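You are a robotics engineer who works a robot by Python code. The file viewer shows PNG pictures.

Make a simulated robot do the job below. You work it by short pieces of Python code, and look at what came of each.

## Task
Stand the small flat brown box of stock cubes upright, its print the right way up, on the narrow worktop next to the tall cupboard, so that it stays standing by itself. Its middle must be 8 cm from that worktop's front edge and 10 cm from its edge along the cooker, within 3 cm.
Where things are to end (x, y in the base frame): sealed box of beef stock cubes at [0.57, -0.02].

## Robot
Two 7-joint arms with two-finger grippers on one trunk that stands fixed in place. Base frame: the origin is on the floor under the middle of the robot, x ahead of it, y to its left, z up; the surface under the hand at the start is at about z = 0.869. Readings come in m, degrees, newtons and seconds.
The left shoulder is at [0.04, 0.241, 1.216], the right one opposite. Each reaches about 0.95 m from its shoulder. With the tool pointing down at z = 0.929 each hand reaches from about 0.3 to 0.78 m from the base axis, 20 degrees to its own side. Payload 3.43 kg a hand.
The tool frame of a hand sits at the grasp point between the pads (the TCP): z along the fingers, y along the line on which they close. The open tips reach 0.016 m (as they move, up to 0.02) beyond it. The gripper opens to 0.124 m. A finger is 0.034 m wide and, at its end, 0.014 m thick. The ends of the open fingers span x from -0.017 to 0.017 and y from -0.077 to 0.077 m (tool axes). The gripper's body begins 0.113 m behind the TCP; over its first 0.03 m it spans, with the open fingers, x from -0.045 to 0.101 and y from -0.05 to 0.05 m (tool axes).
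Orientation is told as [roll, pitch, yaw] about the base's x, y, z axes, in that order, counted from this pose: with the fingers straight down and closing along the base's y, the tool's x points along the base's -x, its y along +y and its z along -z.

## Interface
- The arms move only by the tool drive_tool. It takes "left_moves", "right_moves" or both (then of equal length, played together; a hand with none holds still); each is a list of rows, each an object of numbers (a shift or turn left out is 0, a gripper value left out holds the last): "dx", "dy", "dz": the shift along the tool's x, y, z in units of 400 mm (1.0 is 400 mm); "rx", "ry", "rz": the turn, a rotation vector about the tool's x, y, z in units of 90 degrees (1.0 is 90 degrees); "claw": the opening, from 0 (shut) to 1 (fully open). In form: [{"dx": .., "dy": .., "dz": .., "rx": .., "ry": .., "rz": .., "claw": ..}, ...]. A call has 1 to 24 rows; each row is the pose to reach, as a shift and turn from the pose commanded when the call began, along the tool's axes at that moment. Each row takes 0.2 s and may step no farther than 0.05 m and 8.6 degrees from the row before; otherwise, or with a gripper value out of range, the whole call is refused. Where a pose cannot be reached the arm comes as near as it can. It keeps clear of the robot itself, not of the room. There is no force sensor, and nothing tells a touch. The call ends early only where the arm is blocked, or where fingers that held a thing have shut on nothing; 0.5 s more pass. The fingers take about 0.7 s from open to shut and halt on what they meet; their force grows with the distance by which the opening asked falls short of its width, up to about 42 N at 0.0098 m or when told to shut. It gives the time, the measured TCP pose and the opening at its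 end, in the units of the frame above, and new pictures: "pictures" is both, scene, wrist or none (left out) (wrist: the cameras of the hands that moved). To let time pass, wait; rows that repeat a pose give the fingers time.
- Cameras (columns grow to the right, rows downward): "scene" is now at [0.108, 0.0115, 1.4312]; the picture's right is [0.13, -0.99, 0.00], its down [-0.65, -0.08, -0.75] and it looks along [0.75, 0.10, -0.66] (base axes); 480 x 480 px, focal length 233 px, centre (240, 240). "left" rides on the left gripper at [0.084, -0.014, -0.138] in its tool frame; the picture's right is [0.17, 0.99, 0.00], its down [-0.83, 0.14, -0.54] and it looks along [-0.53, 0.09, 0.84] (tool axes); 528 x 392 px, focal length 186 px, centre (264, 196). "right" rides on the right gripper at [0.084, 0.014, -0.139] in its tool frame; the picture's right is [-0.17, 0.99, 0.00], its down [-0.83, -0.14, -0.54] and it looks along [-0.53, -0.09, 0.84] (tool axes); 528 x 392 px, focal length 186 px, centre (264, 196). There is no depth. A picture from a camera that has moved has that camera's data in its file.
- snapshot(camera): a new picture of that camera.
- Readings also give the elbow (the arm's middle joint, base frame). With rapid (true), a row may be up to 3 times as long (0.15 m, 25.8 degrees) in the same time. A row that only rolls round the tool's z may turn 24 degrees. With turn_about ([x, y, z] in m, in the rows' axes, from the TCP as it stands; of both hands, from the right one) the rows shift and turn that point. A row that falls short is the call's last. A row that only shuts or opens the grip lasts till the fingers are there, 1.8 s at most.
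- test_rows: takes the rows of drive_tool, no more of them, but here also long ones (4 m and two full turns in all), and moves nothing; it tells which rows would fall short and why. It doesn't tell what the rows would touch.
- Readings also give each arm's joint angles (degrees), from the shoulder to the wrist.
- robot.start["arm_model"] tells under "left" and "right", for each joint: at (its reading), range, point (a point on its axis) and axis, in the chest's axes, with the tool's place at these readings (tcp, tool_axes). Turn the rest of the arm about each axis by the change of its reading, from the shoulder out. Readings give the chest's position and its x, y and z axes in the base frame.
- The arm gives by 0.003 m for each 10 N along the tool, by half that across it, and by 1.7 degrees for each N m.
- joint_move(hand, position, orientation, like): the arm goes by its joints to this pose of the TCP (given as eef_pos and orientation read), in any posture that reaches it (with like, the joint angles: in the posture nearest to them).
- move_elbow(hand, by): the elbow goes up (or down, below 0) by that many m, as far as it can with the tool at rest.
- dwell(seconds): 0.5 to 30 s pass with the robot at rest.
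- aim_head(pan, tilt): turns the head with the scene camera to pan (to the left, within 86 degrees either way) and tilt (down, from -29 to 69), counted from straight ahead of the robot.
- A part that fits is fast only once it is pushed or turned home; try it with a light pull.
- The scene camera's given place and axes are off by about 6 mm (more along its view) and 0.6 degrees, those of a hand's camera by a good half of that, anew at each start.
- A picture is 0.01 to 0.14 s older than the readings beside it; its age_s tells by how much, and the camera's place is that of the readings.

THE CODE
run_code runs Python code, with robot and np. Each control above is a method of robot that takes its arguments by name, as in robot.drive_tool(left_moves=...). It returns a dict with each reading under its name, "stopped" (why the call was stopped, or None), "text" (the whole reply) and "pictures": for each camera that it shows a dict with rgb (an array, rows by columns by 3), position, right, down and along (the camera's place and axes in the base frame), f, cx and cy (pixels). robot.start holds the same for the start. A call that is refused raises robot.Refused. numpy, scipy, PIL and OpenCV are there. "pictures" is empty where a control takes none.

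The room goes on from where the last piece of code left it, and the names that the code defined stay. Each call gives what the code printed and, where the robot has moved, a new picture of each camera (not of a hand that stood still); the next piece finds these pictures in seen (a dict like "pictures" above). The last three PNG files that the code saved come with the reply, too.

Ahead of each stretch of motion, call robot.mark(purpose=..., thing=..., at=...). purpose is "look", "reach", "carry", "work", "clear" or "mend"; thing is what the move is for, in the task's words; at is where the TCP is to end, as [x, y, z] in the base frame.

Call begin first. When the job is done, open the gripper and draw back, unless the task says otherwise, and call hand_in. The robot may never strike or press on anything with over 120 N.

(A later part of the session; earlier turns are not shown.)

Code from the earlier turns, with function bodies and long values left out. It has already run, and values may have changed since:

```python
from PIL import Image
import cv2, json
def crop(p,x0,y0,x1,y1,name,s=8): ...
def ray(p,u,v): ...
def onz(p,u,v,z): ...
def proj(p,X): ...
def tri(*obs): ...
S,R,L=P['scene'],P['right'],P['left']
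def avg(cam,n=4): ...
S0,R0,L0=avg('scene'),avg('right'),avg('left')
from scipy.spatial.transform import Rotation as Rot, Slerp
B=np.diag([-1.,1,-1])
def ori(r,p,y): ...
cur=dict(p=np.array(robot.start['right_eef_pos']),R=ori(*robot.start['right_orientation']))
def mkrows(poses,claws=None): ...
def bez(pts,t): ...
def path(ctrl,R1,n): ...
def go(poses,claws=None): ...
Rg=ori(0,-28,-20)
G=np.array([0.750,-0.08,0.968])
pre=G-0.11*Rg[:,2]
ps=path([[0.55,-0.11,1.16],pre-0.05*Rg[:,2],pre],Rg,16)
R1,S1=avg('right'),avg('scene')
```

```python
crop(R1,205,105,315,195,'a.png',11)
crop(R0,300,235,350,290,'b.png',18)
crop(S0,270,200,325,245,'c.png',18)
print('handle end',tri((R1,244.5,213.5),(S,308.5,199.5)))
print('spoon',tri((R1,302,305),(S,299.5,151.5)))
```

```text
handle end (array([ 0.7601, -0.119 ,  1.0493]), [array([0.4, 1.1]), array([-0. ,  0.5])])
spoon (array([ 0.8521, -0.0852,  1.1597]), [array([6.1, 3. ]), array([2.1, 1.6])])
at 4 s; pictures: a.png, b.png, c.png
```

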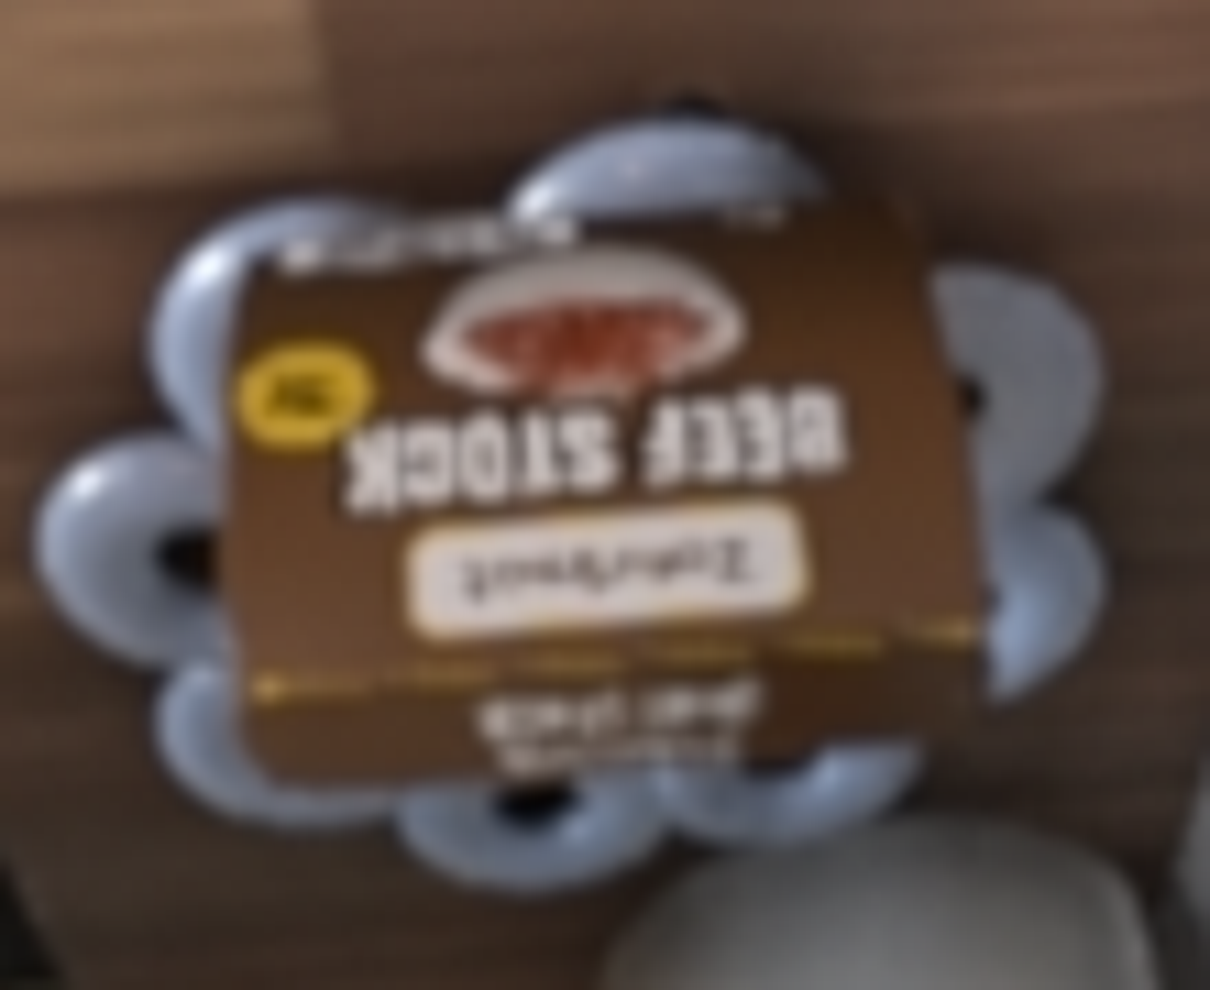

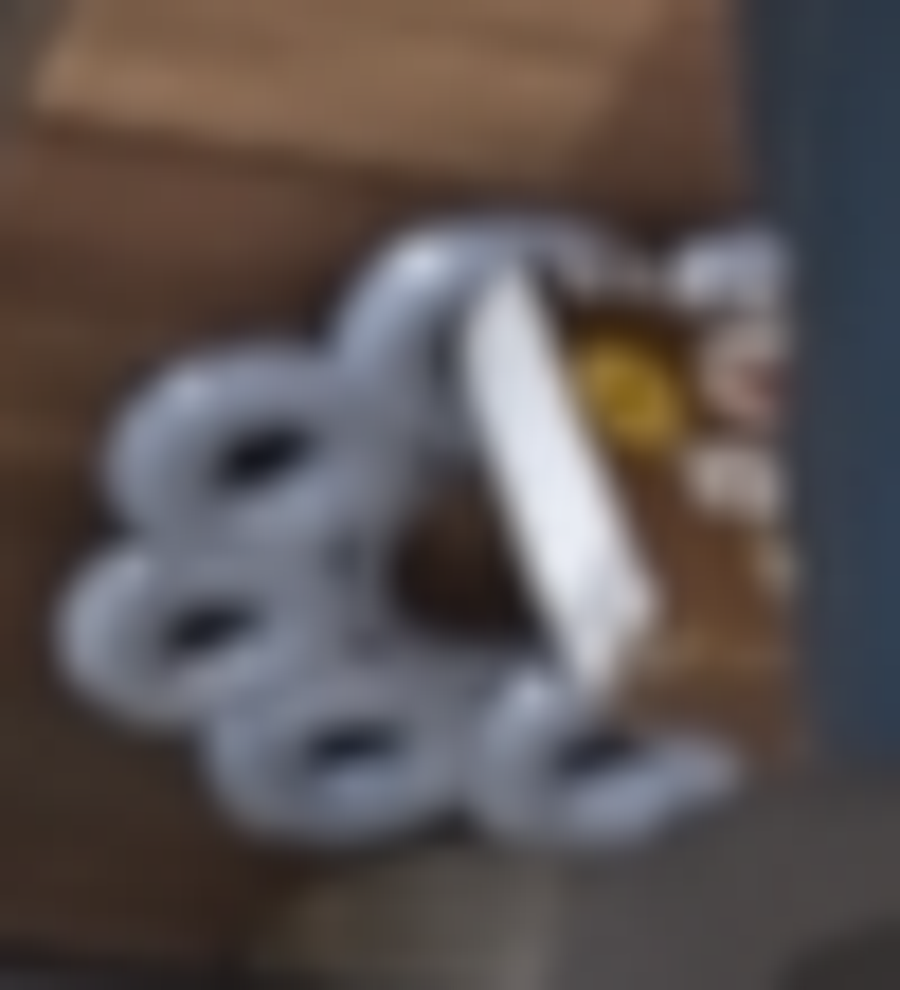

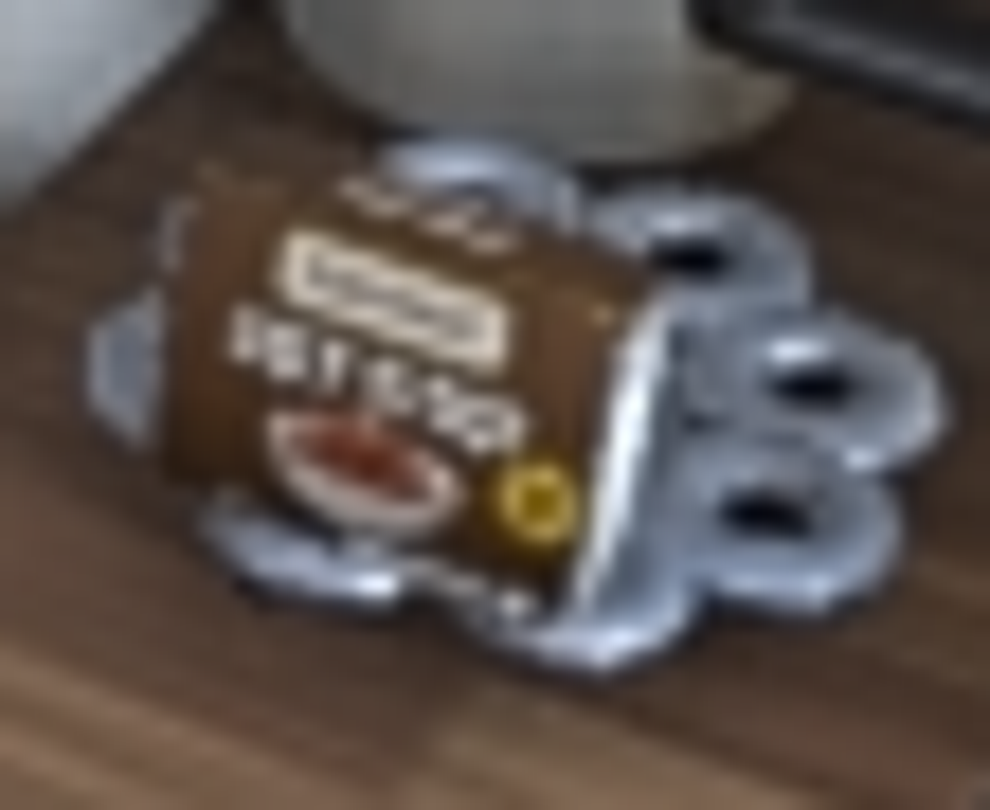

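```python
from scipy.optimize import least_squares
V=dict(R0=(R0,0),R1=(R1,0),S=(S0,1),L=(L0,2))
a=lambda x,y:('R1',205+x/11,105+y/11)
b=lambda x,y:('R0',300+x/18,235+y/18)
c=lambda x,y:('S',270+x/18,200+y/18)
l5=lambda x,y:('L',90+x/5,120+y/5)
f3=lambda n,x,y:(n,x/3,y/3)
pts=dict(
 yellow=[a(305,394),b(630,392),c(540,502)],
 tfr=[a(228,692),b(660,605),c(630,322)],
 tbr=[a(262,792),b(598,705),c(668,280)],
 bfr=[a(252,252),b(520,255),c(560,618)],
 tfl=[a(988,628),c(188,200)],
 bfl=[a(912,195),c(165,478)],
 label=[a(606,572),c(393,298)],
 bowl=[a(586,338),c(358,462)],
 grain=[a(328,190),b(580,180),c(412,785)],
 hole1=[a(195,560),b(262,455),c(765,515),l5(258,678)],
 hole3=[a(535,806),b(352,745),c(688,258)],
 wfl=[l5(803,420),('R0',260+870/5,130+255/5)],
 wfr=[l5(302,168),('S',289,303)],
 hob=[('S',200+515/5,120+882/5),('R0',260+278/5,130+240/5)],
 t1=[f3('S',552,1213),f3('L',882,302),f3('R0',1073,231)],
 t2=[f3('S',431,1102),f3('L',998,388),f3('R0',1213,273)],
 t3=[f3('S',281,1265),f3('L',1105,253),f3('R0',1321,79)],
 t4=[f3('S',185,1143),f3('L',1207,346),f3('R0',1470,131)],
 t5=[f3('S',332,1011),f3('L',1097,461),f3('R0',1342,311)],
 led=[f3('S',1095,1130),f3('L',181,212)],
)
def adj(p,e):
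    M=np.c_[p['right'],p['down'],p['along']];q=dict(p)
    q['position']=p['position']+M@e[:3];M=M@Rot.from_rotvec(e[3:]).as_matrix()
    q['right'],q['down'],q['along']=M.T;return q
def BA():
    names=list(pts)
    X0=np.array([tri(*[(V[n][0],u,v) for n,u,v in pts[k]])[0] for k in names])
    sig=np.array([[.003]*3+[.006]*3,[.005,.005,.008]+[.01]*3,[.003]*3+[.006]*3])
    def res(x):
        E=x[:18].reshape(3,6);X=x[18:].reshape(-1,3);o=[(E/sig).ravel()]
        C={n:adj(p,E[i]) for n,(p,i) in V.items()}
        for k,Xk in zip(names,X):
            for n,u,v in pts[k]: o.append((proj(C[n],Xk)-[u,v])/0.5)
            if k in('t1','t2','t3','t4','t5'):o.append([Xk[2]/.003])
        return np.concatenate(o)
    s=least_squares(res,np.r_[np.zeros(18),X0.ravel()],loss='soft_l1')
    E=s.x[:18].reshape(3,6);X=dict(zip(names,s.x[18:].reshape(-1,3)))
    C={n:adj(p,E[i]) for n,(p,i) in V.items()}
    print(E)
    for k in names: print(k,X[k],[(proj(C[n],X[k])-[u,v]).round(1).tolist() for n,u,v in pts[k]])
    return E,X,C
E,X,C=BA()
for z in (1.02,1.03,1.04,1.05):
    h=onz(C['R1'],244.5,213.5,z);h2=onz(C['R1'],215,213.5,z)
    print(z,h,proj(C['S'],h),h2,'R0',proj(C['R0'],h2),'L',proj(C['L'],h2),'S',proj(C['S'],h2))
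```

```text
[[ 0.0001 -0.0013 -0.0028 -0.0067  0.0075  0.0041]
 [-0.0006  0.0029 -0.0068 -0.0029 -0.0017  0.0003]
 [-0.0014  0.0022  0.0006 -0.     -0.0023 -0.0016]]
yellow [ 0.7158 -0.1032  0.9654] [[-0.0, 0.1], [-0.0, -0.2], [-0.2, 0.0]]
tfr [ 0.7138 -0.1122  1.0065] [[-0.0, -0.1], [-0.0, 1.3], [-0.0, 0.3]]
tbr [ 0.7313 -0.1211  1.0058] [[0.0, -0.2], [0.0, 0.2], [0.2, -0.2]]
bfr [ 0.7152 -0.1108  0.9375] [[-0.1, 0.4], [0.1, -0.3], [-0.4, 0.5]]
tfl [ 0.7634 -0.0402  0.997 ] [[0.1, -0.2], [0.8, -0.9]]
bfl [ 0.7556 -0.0366  0.9331] [[-0.1, 0.1], [-1.0, 0.1]]
label [ 0.7306 -0.0733  0.9966] [[-0.0, 0.1], [-0.1, 0.2]]
bowl [ 0.7302 -0.0727  0.9607] [[0.0, -0.0], [0.0, -0.0]]
grain [ 0.7164 -0.0995  0.9279] [[0.1, -1.7], [-0.2, 0.9], [3.9, -7.1]]
hole1 [ 0.7579 -0.1544  0.9348] [[0.0, 0.2], [0.2, -0.3], [0.1, 0.0], [0.0, -0.2]]
hole3 [ 0.8441 -0.1465  0.9339] [[-0.0, 0.2], [-0.0, -0.2], [-0.2, 0.0]]
wfl [0.5619 0.1422 0.9199] [[-0.0, 0.2], [-0.0, -0.2]]
wfr [ 0.4541 -0.0673  0.923 ] [[-0.0, 0.1], [-0.1, 0.1]]
hob [ 0.5163 -0.1156  0.8727] [[0.0, 0.1], [0.1, 0.1]]
t1 [0.4075 0.3463 0.0004] [[-0.1, -0.1], [0.3, 0.1], [-0.6, -0.2]]
t2 [ 0.5512  0.6317 -0.0003] [[0.1, -0.1], [-0.1, -0.0], [0.1, -0.2]]
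t3 [ 0.2795  0.767  -0.0002] [[0.0, -0.1], [-0.1, -0.0], [0.0, -0.0]]
t4 [0.4232 1.0514 0.0006] [[-0.3, 0.1], [0.1, -0.1], [-0.1, 0.4]]
t5 [ 0.6935  0.9156 -0.0006] [[0.4, 0.2], [-0.2, -0.0], [1.0, 0.1]]
led [ 0.3288 -0.2432  0.854 ] [[-0.0, 0.0], [-0.0, 0.0]]
1.02 [ 0.8136 -0.152   1.02  ] [315.3567 198.6445] [ 0.7834 -0.1888  1.02  ] R0 [310.2971 294.1173] L [111.2202 288.8086] S [327.8977 204.2036]
1.03 [ 0.7949 -0.1401  1.03  ] [312.9314 198.7108] [ 0.767 -0.174  1.03 ] R0 [316.1529 293.7666] L [112.3541 289.2583] S [324.6896 203.9601]
1.04 [ 0.7762 -0.1281  1.04  ] [310.3807 198.7806] [ 0.7507 -0.1592  1.04  ] R0 [322.4807 293.3877] L [113.5741 289.7421] S [321.3286 203.7049]
1.05 [ 0.7576 -0.1162  1.05  ] [307.6948 198.8541] [ 0.7344 -0.1444  1.05  ] R0 [329.34  292.977] L [114.8903 290.2641] S [317.8036 203.4373]
at 4 s; pictures: none, as the robot has not moved
```

```python
pts.pop('grain');pts.pop('tfl');pts.pop('bfl')
E,X,C=BA()
zt=X['tfr'][2]
fr,fl,br,bl=[onz(C['R1'],*a(*q)[1:],zt) for q in((228,692),(988,628),(262,795),(985,735))]
print(fr,fl,br,bl,'w',np.linalg.norm(fl-fr),'t',np.linalg.norm(br-fr),'yaw',np.degrees(np.arctan2(-(fl-fr)[0],(fl-fr)[1])),'c',(fr+fl+br+bl)/4)
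zb=X['bfr'][2]
print([onz(C['R1'],*a(*q)[1:],zb) for q in((252,252),(912,195),(590,220),(800,200))])
for q in((105,0),(150,83),(205,187),(378,0),(335,120)):print(onz(C['R1'],*q,.92))
# finger check
for s in(-1,1):
    print(proj(C['R1'],cur['p']+cur['R']@[0,s*.069,.016]),proj(R1,cur['p']+cur['R']@[0,s*.069,.016]))
```

```text
[[ 0.0001 -0.0014 -0.0021 -0.0069  0.0085  0.0035]
 [-0.0005  0.0031 -0.0062 -0.003  -0.0023  0.0001]
 [-0.0012  0.002   0.0005 -0.0001 -0.0019 -0.002 ]]
yellow [ 0.7159 -0.1028  0.9654] [[-0.0, 0.0], [-0.1, -0.1], [-0.2, -0.1]]
tfr [ 0.7139 -0.1118  1.0065] [[-0.0, -0.2], [-0.0, 1.5], [0.0, 0.2]]
tbr [ 0.7313 -0.1206  1.0058] [[0.0, -0.3], [0.0, 0.3], [0.3, -0.3]]
bfr [ 0.7153 -0.1104  0.9375] [[-0.1, 0.3], [0.1, -0.2], [-0.3, 0.4]]
label [ 0.7306 -0.0731  0.9967] [[-0.0, 0.0], [-0.0, 0.1]]
bowl [ 0.7307 -0.0726  0.9603] [[0.0, -0.1], [0.2, -0.1]]
hole1 [ 0.758  -0.1539  0.9347] [[0.0, 0.1], [0.1, -0.2], [0.2, -0.1], [0.0, -0.1]]
hole3 [ 0.8438 -0.1459  0.934 ] [[-0.0, 0.1], [-0.1, -0.2], [-0.1, -0.0]]
wfl [0.5619 0.1426 0.9196] [[-0.0, 0.2], [-0.0, -0.2]]
wfr [ 0.454  -0.0669  0.923 ] [[-0.0, 0.1], [-0.1, 0.1]]
hob [ 0.5165 -0.1152  0.8722] [[0.0, 0.1], [0.0, 0.1]]
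t1 [0.4073 0.3468 0.0004] [[-0.1, -0.1], [0.3, 0.1], [-0.6, -0.3]]
t2 [ 0.5509  0.6323 -0.0003] [[0.1, -0.2], [-0.1, -0.0], [0.1, -0.2]]
t3 [ 0.2791  0.7674 -0.0002] [[-0.0, -0.1], [-0.1, -0.0], [0.0, -0.0]]
t4 [0.4226 1.052  0.0006] [[-0.3, 0.1], [0.1, -0.1], [-0.1, 0.5]]
t5 [ 0.693   0.9163 -0.0006] [[0.4, 0.2], [-0.2, -0.0], [0.9, 0.1]]
led [ 0.3288 -0.2425  0.8544] [[0.0, -0.0], [0.0, -0.0]]
[ 0.7141 -0.1121  1.0065] [ 0.7518 -0.0376  1.0065] [ 0.7315 -0.1208  1.0065] [ 0.7705 -0.0448  1.0065] w 0.08340520547326356 t 0.019500860212175855 yaw -26.854764639023873 c [ 0.742  -0.0788  1.0065]
[array([ 0.715 , -0.1101,  0.9375]), array([ 0.752 , -0.0355,  0.9375]), array([ 0.7335, -0.0718,  0.9375]), array([ 0.745 , -0.048 ,  0.9375])]
[ 0.5686 -0.1237  0.92  ]
[ 0.6289 -0.1547  0.92  ]
[ 0.8275 -0.2601  0.92  ]
[0.6851 0.0825 0.92  ]
[0.8011 0.0249 0.92  ]
[192.2405 194.686 ] [193.3558 194.2954]
[333.5189 173.1068] [336.3654 172.7902]
at 4 s; pictures: none, as the robot has not moved
```

```python
Rg=ori(0,-22,-26.5)
G=np.array([0.742,-0.0785,0.977])
ps=path([G-0.05*Rg[:,2],G],Rg,8)
cl=list(np.linspace(1,0.9,8))
ps+= [(G,Rg)]*3; cl+=[0.8,0.7,0.077/0.124]
robot.mark(purpose='reach',thing='box of stock cubes',at=G.tolist())
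r=go(ps,cl)
R2,S2=avg('right'),avg('scene')
crop(R2,170,110,370,270,'a.png',6)
crop(S2,255,170,345,255,'b.png',11)
```

```text
time: 7.7
left_eef_pos: [0.384, 0.1595, 1.1461]
left_orientation: [0.0, 0.1, -4.0]
left_opening: 0.1241
left_joint angles: [111.7, 44.6, -83.8, 122.0, -108.2, 123.6, -146.7]
left_elbow: [0.298, 0.4769, 1.3223]
right_eef_pos: [0.7426, -0.0798, 0.9771]
right_orientation: [-0.1, -21.9, -26.2]
right_opening: 0.0908
right_joint angles: [90.4, 7.0, -93.2, 52.8, -138.6, 97.8, -135.7]
right_elbow: [0.4064, -0.255, 1.2173]
right joints allow a turn about the tool's z of: [310.0, -40.0]
chest position: [-0.0004, -0.0009, 1.2148]
chest axes: [[1.0, 0.0, 0.0], [0.0, 1.0, 0.0], [0.0, 0.0, 1.0]]
head pan, tilt: [7.4, 41.0]
at 8 s; pictures: scene, right, a.png, b.png
```

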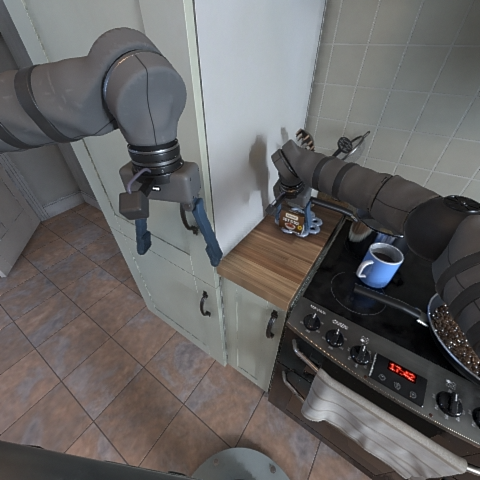

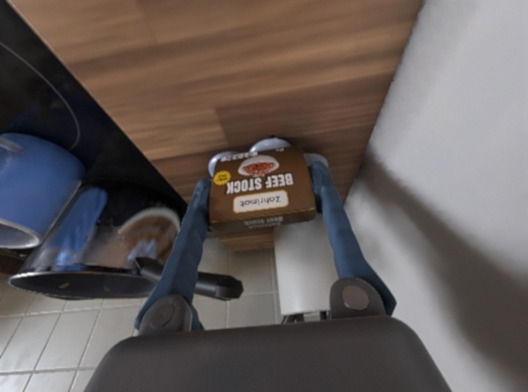

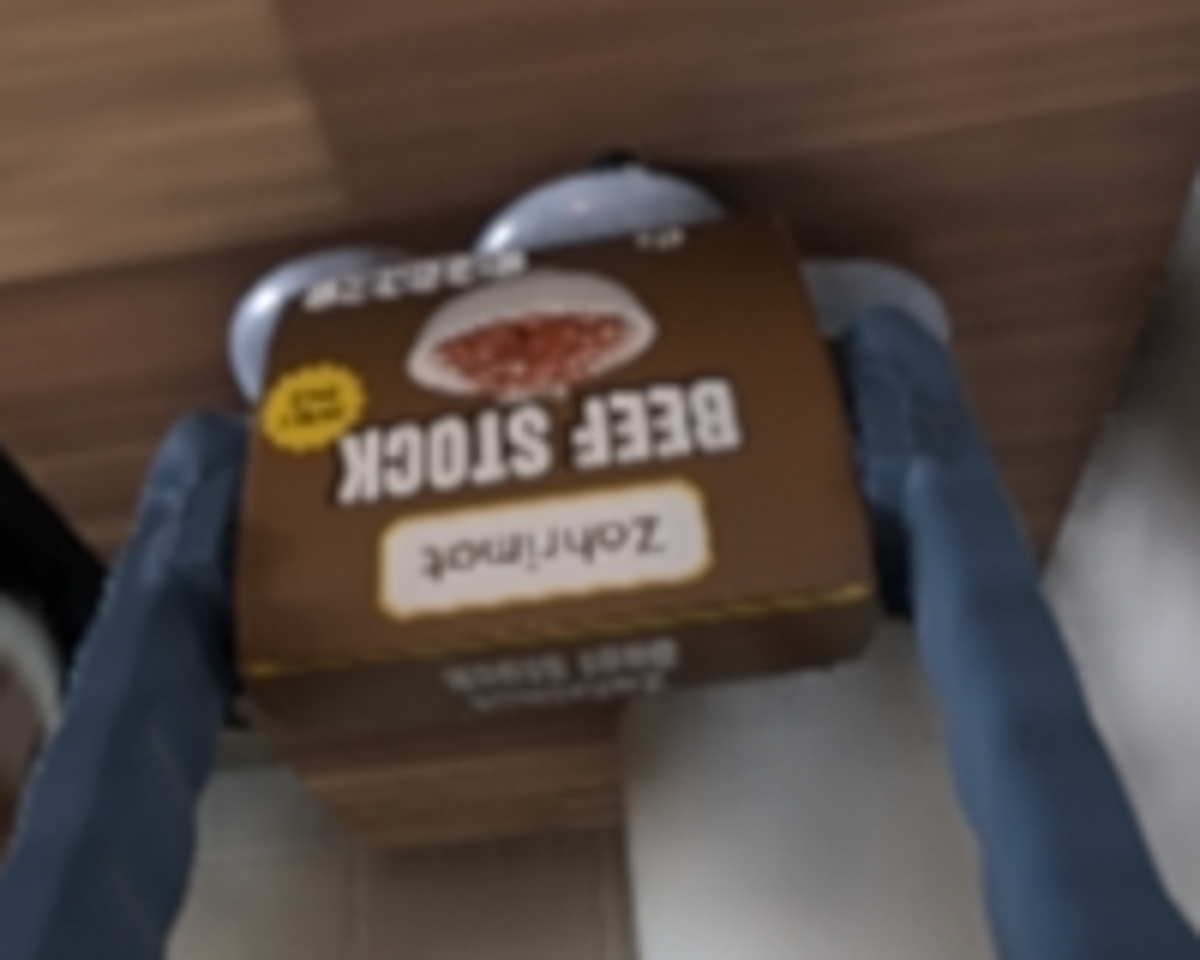

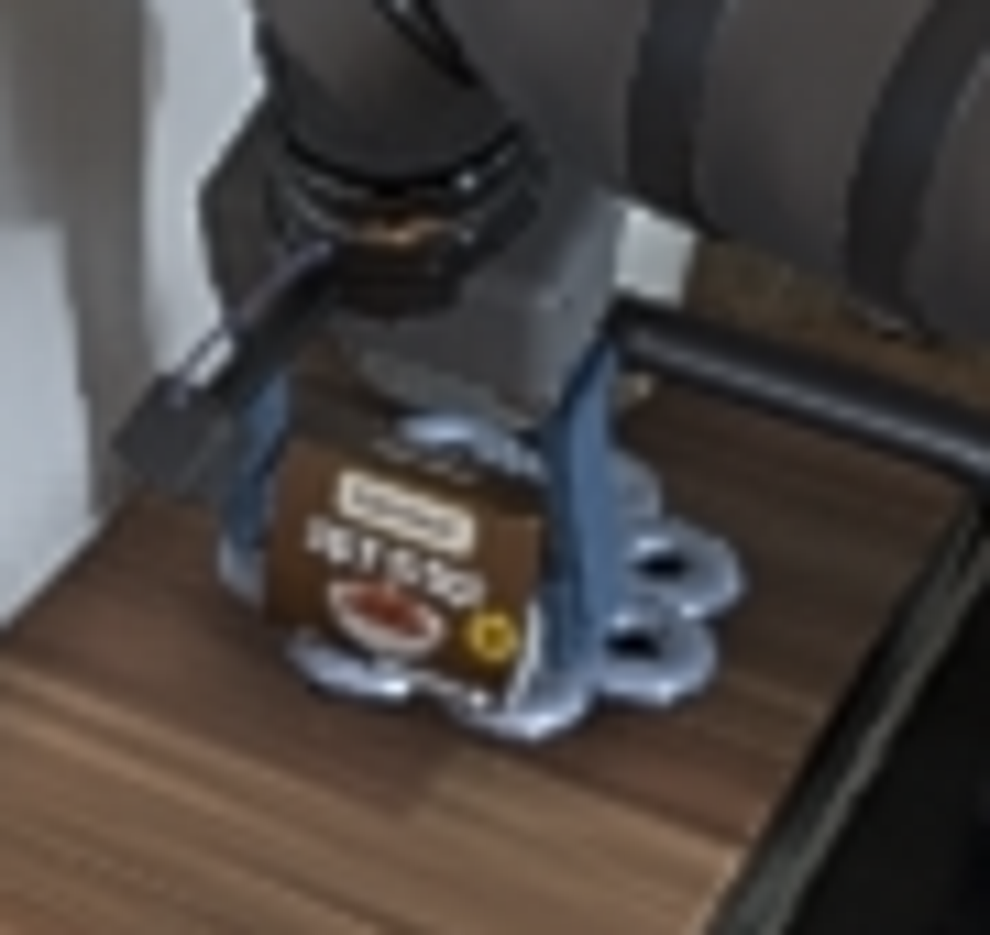

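```python
s=robot.snapshot(camera='right');print(s['text'])
V['R2']=(R2,0)
d=lambda x,y:('R2',170+x/6,110+y/6)
pts['yellow'].append(d(313,407));pts['label'].append(d(545,550));pts['bowl'].append(d(530,348));pts['tfr'].append(d(236,675));pts['bfr'].append(d(290,297))
pts['tfl']=[a(988,628),d(876,590)]
pts['bfl']=[a(912,195),d(780,210)]
pts['grain']=[a(328,190),d(352,228)]
pts['foot']=[a(690,103),d(615,157)]
pts['wt']=[a(752,216),d(660,240)]
pts['hend']=[('R1',244.5,213.5),('S',308.5,199.5),('R2',243,288)]
E,X,C=BA()
# plane sweep for the worktop height
n_=np.array([.889,-.459,0]);w_=np.array([.459,.889,0]);o_=np.array([.454,-.067,0])
def ortho(p,z,n0,n1,w0,w1,res=.001):
    N,W=np.meshgrid(np.arange(n1,n0,-res),np.arange(w1,w0,-res),indexing='ij')
    Q=o_+N[...,None]*n_+W[...,None]*w_+[0,0,z]
    uv=proj(p,Q.reshape(-1,3)).reshape(*N.shape,2).astype(np.float32)-.5
    return cv2.remap(p['rgb'],uv[...,0],uv[...,1],cv2.INTER_CUBIC)
def hp(im):
    g=np.log(im.astype(np.float32).mean(2)+5);return cv2.GaussianBlur(g,(0,0),1.2)-cv2.GaussianBlur(g,(0,0),8)
for z in np.arange(.905,.935,.002):
    A_,B_=[hp(ortho(C[k],z,.15,.255,.01,.21)) for k in('R1','R2')]
    print(round(z,3),np.corrcoef(A_.ravel(),B_.ravel())[0,1].round(3))
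```

```text
taken
[[-0.0008 -0.0015 -0.0001 -0.0054  0.01    0.0087]
 [-0.0004  0.0035 -0.0066 -0.0019 -0.0022  0.0047]
 [-0.001   0.0025  0.0008 -0.0012 -0.0005  0.002 ]]
yellow [ 0.7185 -0.104   0.9625] [[0.3, 0.0], [-0.2, -0.1], [-0.1, 0.0], [-0.2, 0.0]]
tfr [ 0.7169 -0.1132  1.0041] [[0.7, 0.2], [-0.1, 1.7], [0.0, 0.1], [-0.3, -0.3]]
tbr [ 0.733  -0.122   1.0037] [[0.0, -0.3], [0.1, 0.3], [0.3, -0.2]]
bfr [ 0.7184 -0.1116  0.9341] [[0.4, 0.4], [-0.1, -0.2], [-0.3, 0.5], [-0.3, -0.0]]
label [ 0.7338 -0.0747  0.9934] [[0.2, -0.0], [0.1, 0.3], [-0.1, 0.1]]
bowl [ 0.7318 -0.0732  0.9593] [[0.0, -0.0], [0.1, -0.1], [-0.0, -0.0]]
hole1 [ 0.7598 -0.1551  0.9323] [[0.1, 0.1], [0.2, -0.1], [0.2, -0.0], [0.0, -0.2]]
hole3 [ 0.8464 -0.1473  0.9312] [[-0.0, 0.1], [-0.0, -0.1], [-0.2, 0.1]]
wfl [0.5646 0.1433 0.9175] [[-0.0, 0.3], [-0.0, -0.3]]
wfr [ 0.4549 -0.0667  0.921 ] [[-0.0, 0.1], [-0.1, 0.1]]
hob [ 0.5178 -0.1152  0.8697] [[0.0, 0.1], [0.0, 0.1]]
t1 [0.4093 0.351  0.0004] [[-0.1, -0.2], [0.3, 0.1], [-0.6, -0.3]]
t2 [ 0.5541  0.6368 -0.0004] [[0.1, -0.2], [-0.1, -0.0], [0.1, -0.2]]
t3 [ 0.2824  0.7732 -0.0001] [[-0.0, -0.1], [-0.0, -0.0], [-0.0, -0.1]]
t4 [0.4271 1.0587 0.0007] [[-0.3, 0.1], [0.1, -0.1], [-0.2, 0.4]]
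t5 [ 0.6977  0.9215 -0.0006] [[0.4, 0.2], [-0.2, 0.0], [0.9, 0.0]]
led [ 0.3288 -0.2424  0.8514] [[0.0, -0.0], [0.0, -0.0]]
tfl [ 0.7524 -0.0389  1.0057] [[-0.3, 0.0], [0.2, -0.0]]
bfl [ 0.7462 -0.0358  0.9432] [[-0.9, -0.4], [0.4, 0.2]]
grain [ 0.7276 -0.107   0.9123] [[-0.1, -1.2], [0.1, 0.5]]
foot [ 0.7404 -0.0589  0.9172] [[0.0, 0.1], [-0.0, -0.1]]
wt [ 0.7373 -0.0523  0.9459] [[-0.0, -0.1], [0.0, 0.0]]
hend [ 0.7651 -0.1203  1.0452] [[0.5, 0.1], [-0.1, -0.8], [-0.4, -0.2]]
0.905 0.242
0.907 0.258
0.909 0.269
0.911 0.279
0.913 0.289
0.915 0.29
0.917 0.304
0.919 0.336
0.921 0.373
0.923 0.4
0.925 0.404
0.927 0.406
0.929 0.396
0.931 0.352
0.933 0.35
0.935 0.384
at 8 s; pictures: none, as the robot has not moved
```

```python
print({k:v for k,v in s.items() if k!='pictures'})
ims=[ortho(C[k],.92,-.03,.50,-.04,.28) for k in('S','L','R0','R1','R2')]
im=np.hstack(ims);Image.fromarray(im).save('a.png')
im=cv2.resize(R2['rgb'][110:270,170:370],None,fx=6,fy=6,interpolation=cv2.INTER_CUBIC)
Rm=ori(*r['right_orientation']);pm=np.array(r['right_eef_pos'])
for wd,col in((.083,(0,255,0)),(.091,(255,0,0))):
  for sg in(-1,1):
    q=np.array([(proj(C['R2'],pm+Rm@[x,sg*wd/2,z])-[170,110])*6 for x,z in((.015,.016),(.015,-.02),(-.015,-.02),(-.015,.016))]).astype(np.int32)
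    cv2.polylines(im,[q],True,col,1)
Image.fromarray(im).save('b.png')
print(np.abs(R2['rgb'].astype(int)-s['pictures']['right']['rgb']).mean())
```

```text
{'stopped': None, 'text': 'taken', 'taken': ''}
5.917497680890538
at 8 s; pictures: a.png, b.png
```

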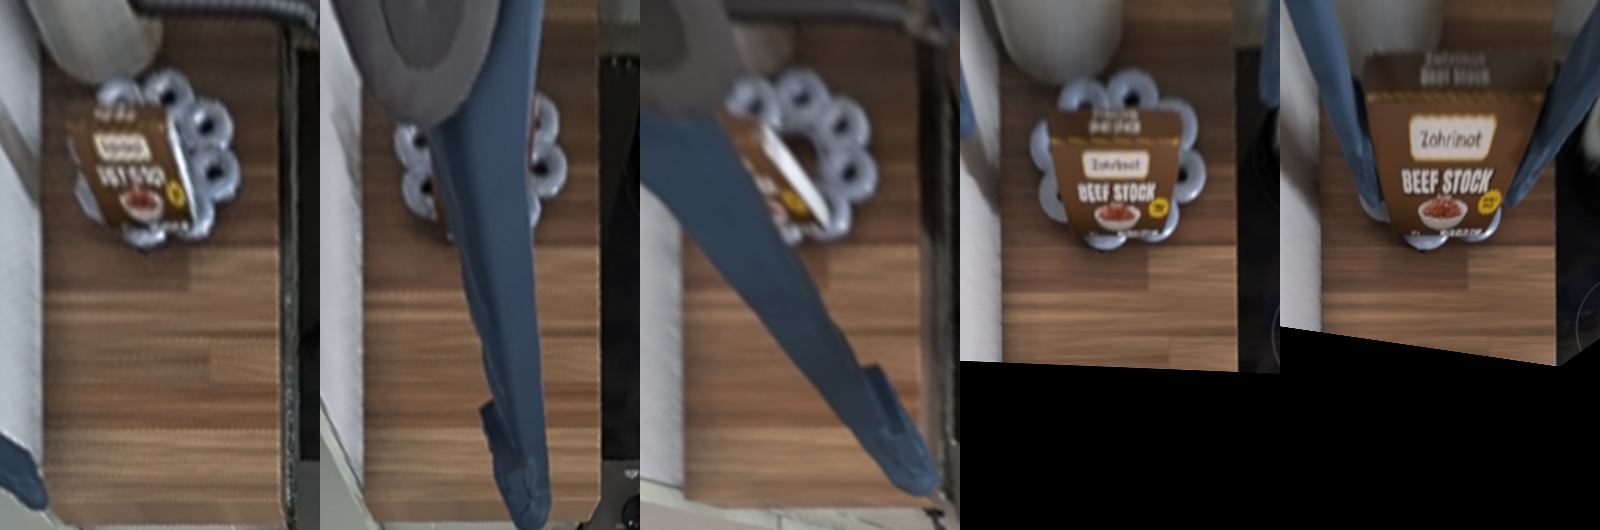

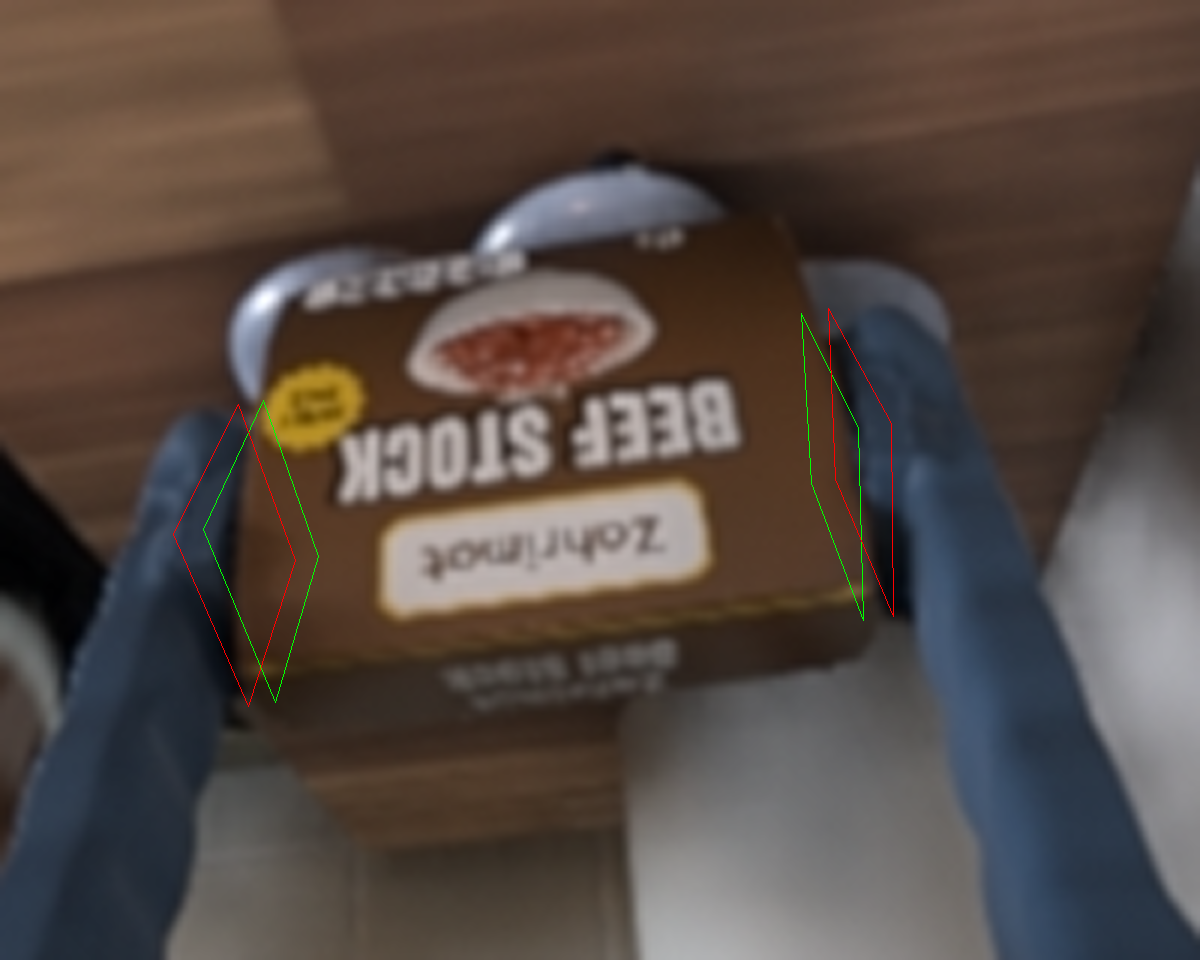

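```python
R3,S3=avg('right'),avg('scene')
print({a_:b_ for a_,b_ in R2.items() if a_!='rgb'});print({a_:b_ for a_,b_ in R3.items() if a_!='rgb'})
crop(R3,170,110,370,270,'a.png',6)
crop(S3,255,170,345,255,'b.png',11)
```

```text
{'position': array([ 0.6332, -0.0077,  1.0757]), 'right': array([0.5742, 0.8165, 0.0606]), 'down': array([ 0.4495, -0.3763,  0.8102]), 'along': array([ 0.6843, -0.438 , -0.583 ]), 'f': 186.1, 'cx': 264.0, 'cy': 196.0, 'age_s': 0.083}
{'position': array([ 0.6332, -0.0077,  1.0757]), 'right': array([0.5742, 0.8165, 0.0606]), 'down': array([ 0.4495, -0.3763,  0.8102]), 'along': array([ 0.6843, -0.438 , -0.583 ]), 'f': 186.1, 'cx': 264.0, 'cy': 196.0, 'age_s': 0.083}
at 8 s; pictures: a.png, b.png
```

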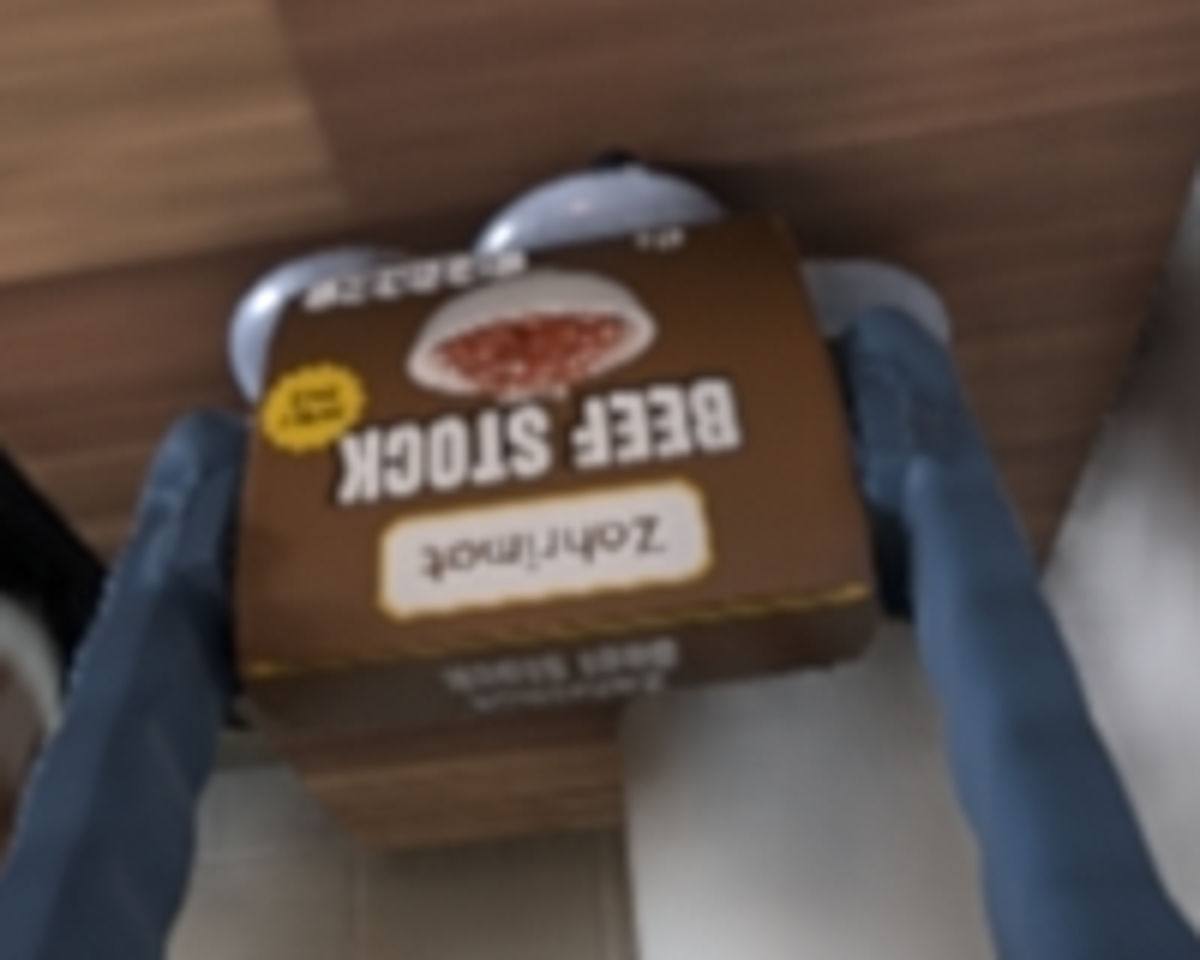

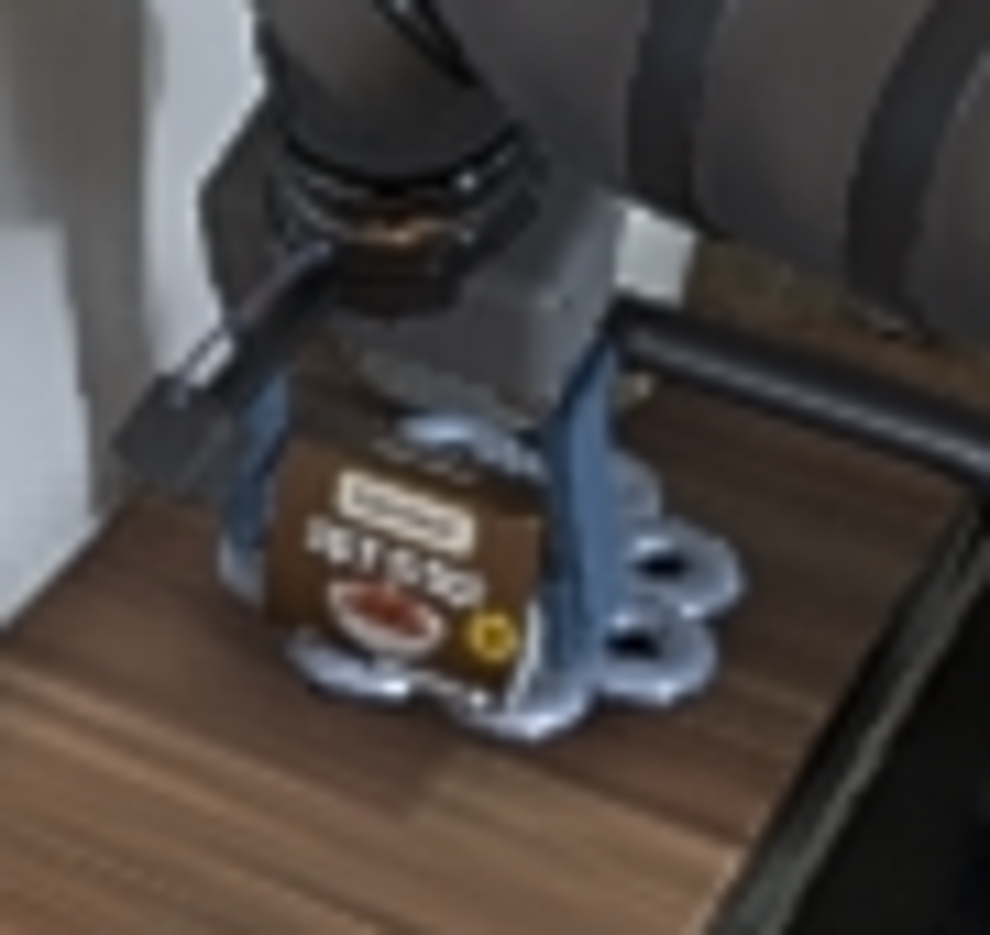

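```python
T=np.array([0.571,-0.018,0.961])
hov=T+[0,0,0.016]
ps=path([G+[-0.003,0.001,0.04],G+[-0.02,0.008,0.05],T+[0.01,-0.003,0.055],hov],Rg,13)
print(robot.test_rows(right_moves=mkrows(ps))['text'])
robot.mark(purpose='carry',thing='box of stock cubes',at=T.tolist())
r=go(ps)
R4,S4,L4=avg('right'),avg('scene'),avg('left')
crop(R4,170,110,370,270,'a.png',6)
crop(S4,210,180,340,320,'b.png',7)
crop(L4,110,130,270,300,'c.png',6)
```

```text
every row is in reach
time: 10.8
left_eef_pos: [0.3841, 0.1595, 1.1461]
left_orientation: [0.0, 0.1, -4.0]
left_opening: 0.1241
left_joint angles: [111.8, 44.6, -83.8, 122.0, -108.2, 123.6, -146.7]
left_elbow: [0.298, 0.4769, 1.3223]
right_eef_pos: [0.5712, -0.0175, 0.9758]
right_orientation: [-0.1, -21.9, -26.2]
right_opening: 0.0908
right_joint angles: [94.1, 13.7, -96.8, 94.3, -143.0, 110.1, -108.2]
right_elbow: [0.4042, -0.2992, 1.2387]
right joints allow a turn about the tool's z of: [290.0, -80.0]
chest position: [-0.0004, -0.0009, 1.2148]
chest axes: [[1.0, 0.0, 0.0], [0.0, 1.0, 0.0], [0.0, 0.0, 1.0]]
head pan, tilt: [7.4, 41.0]
at 11 s; pictures: scene, right, a.png, b.png, c.png
```

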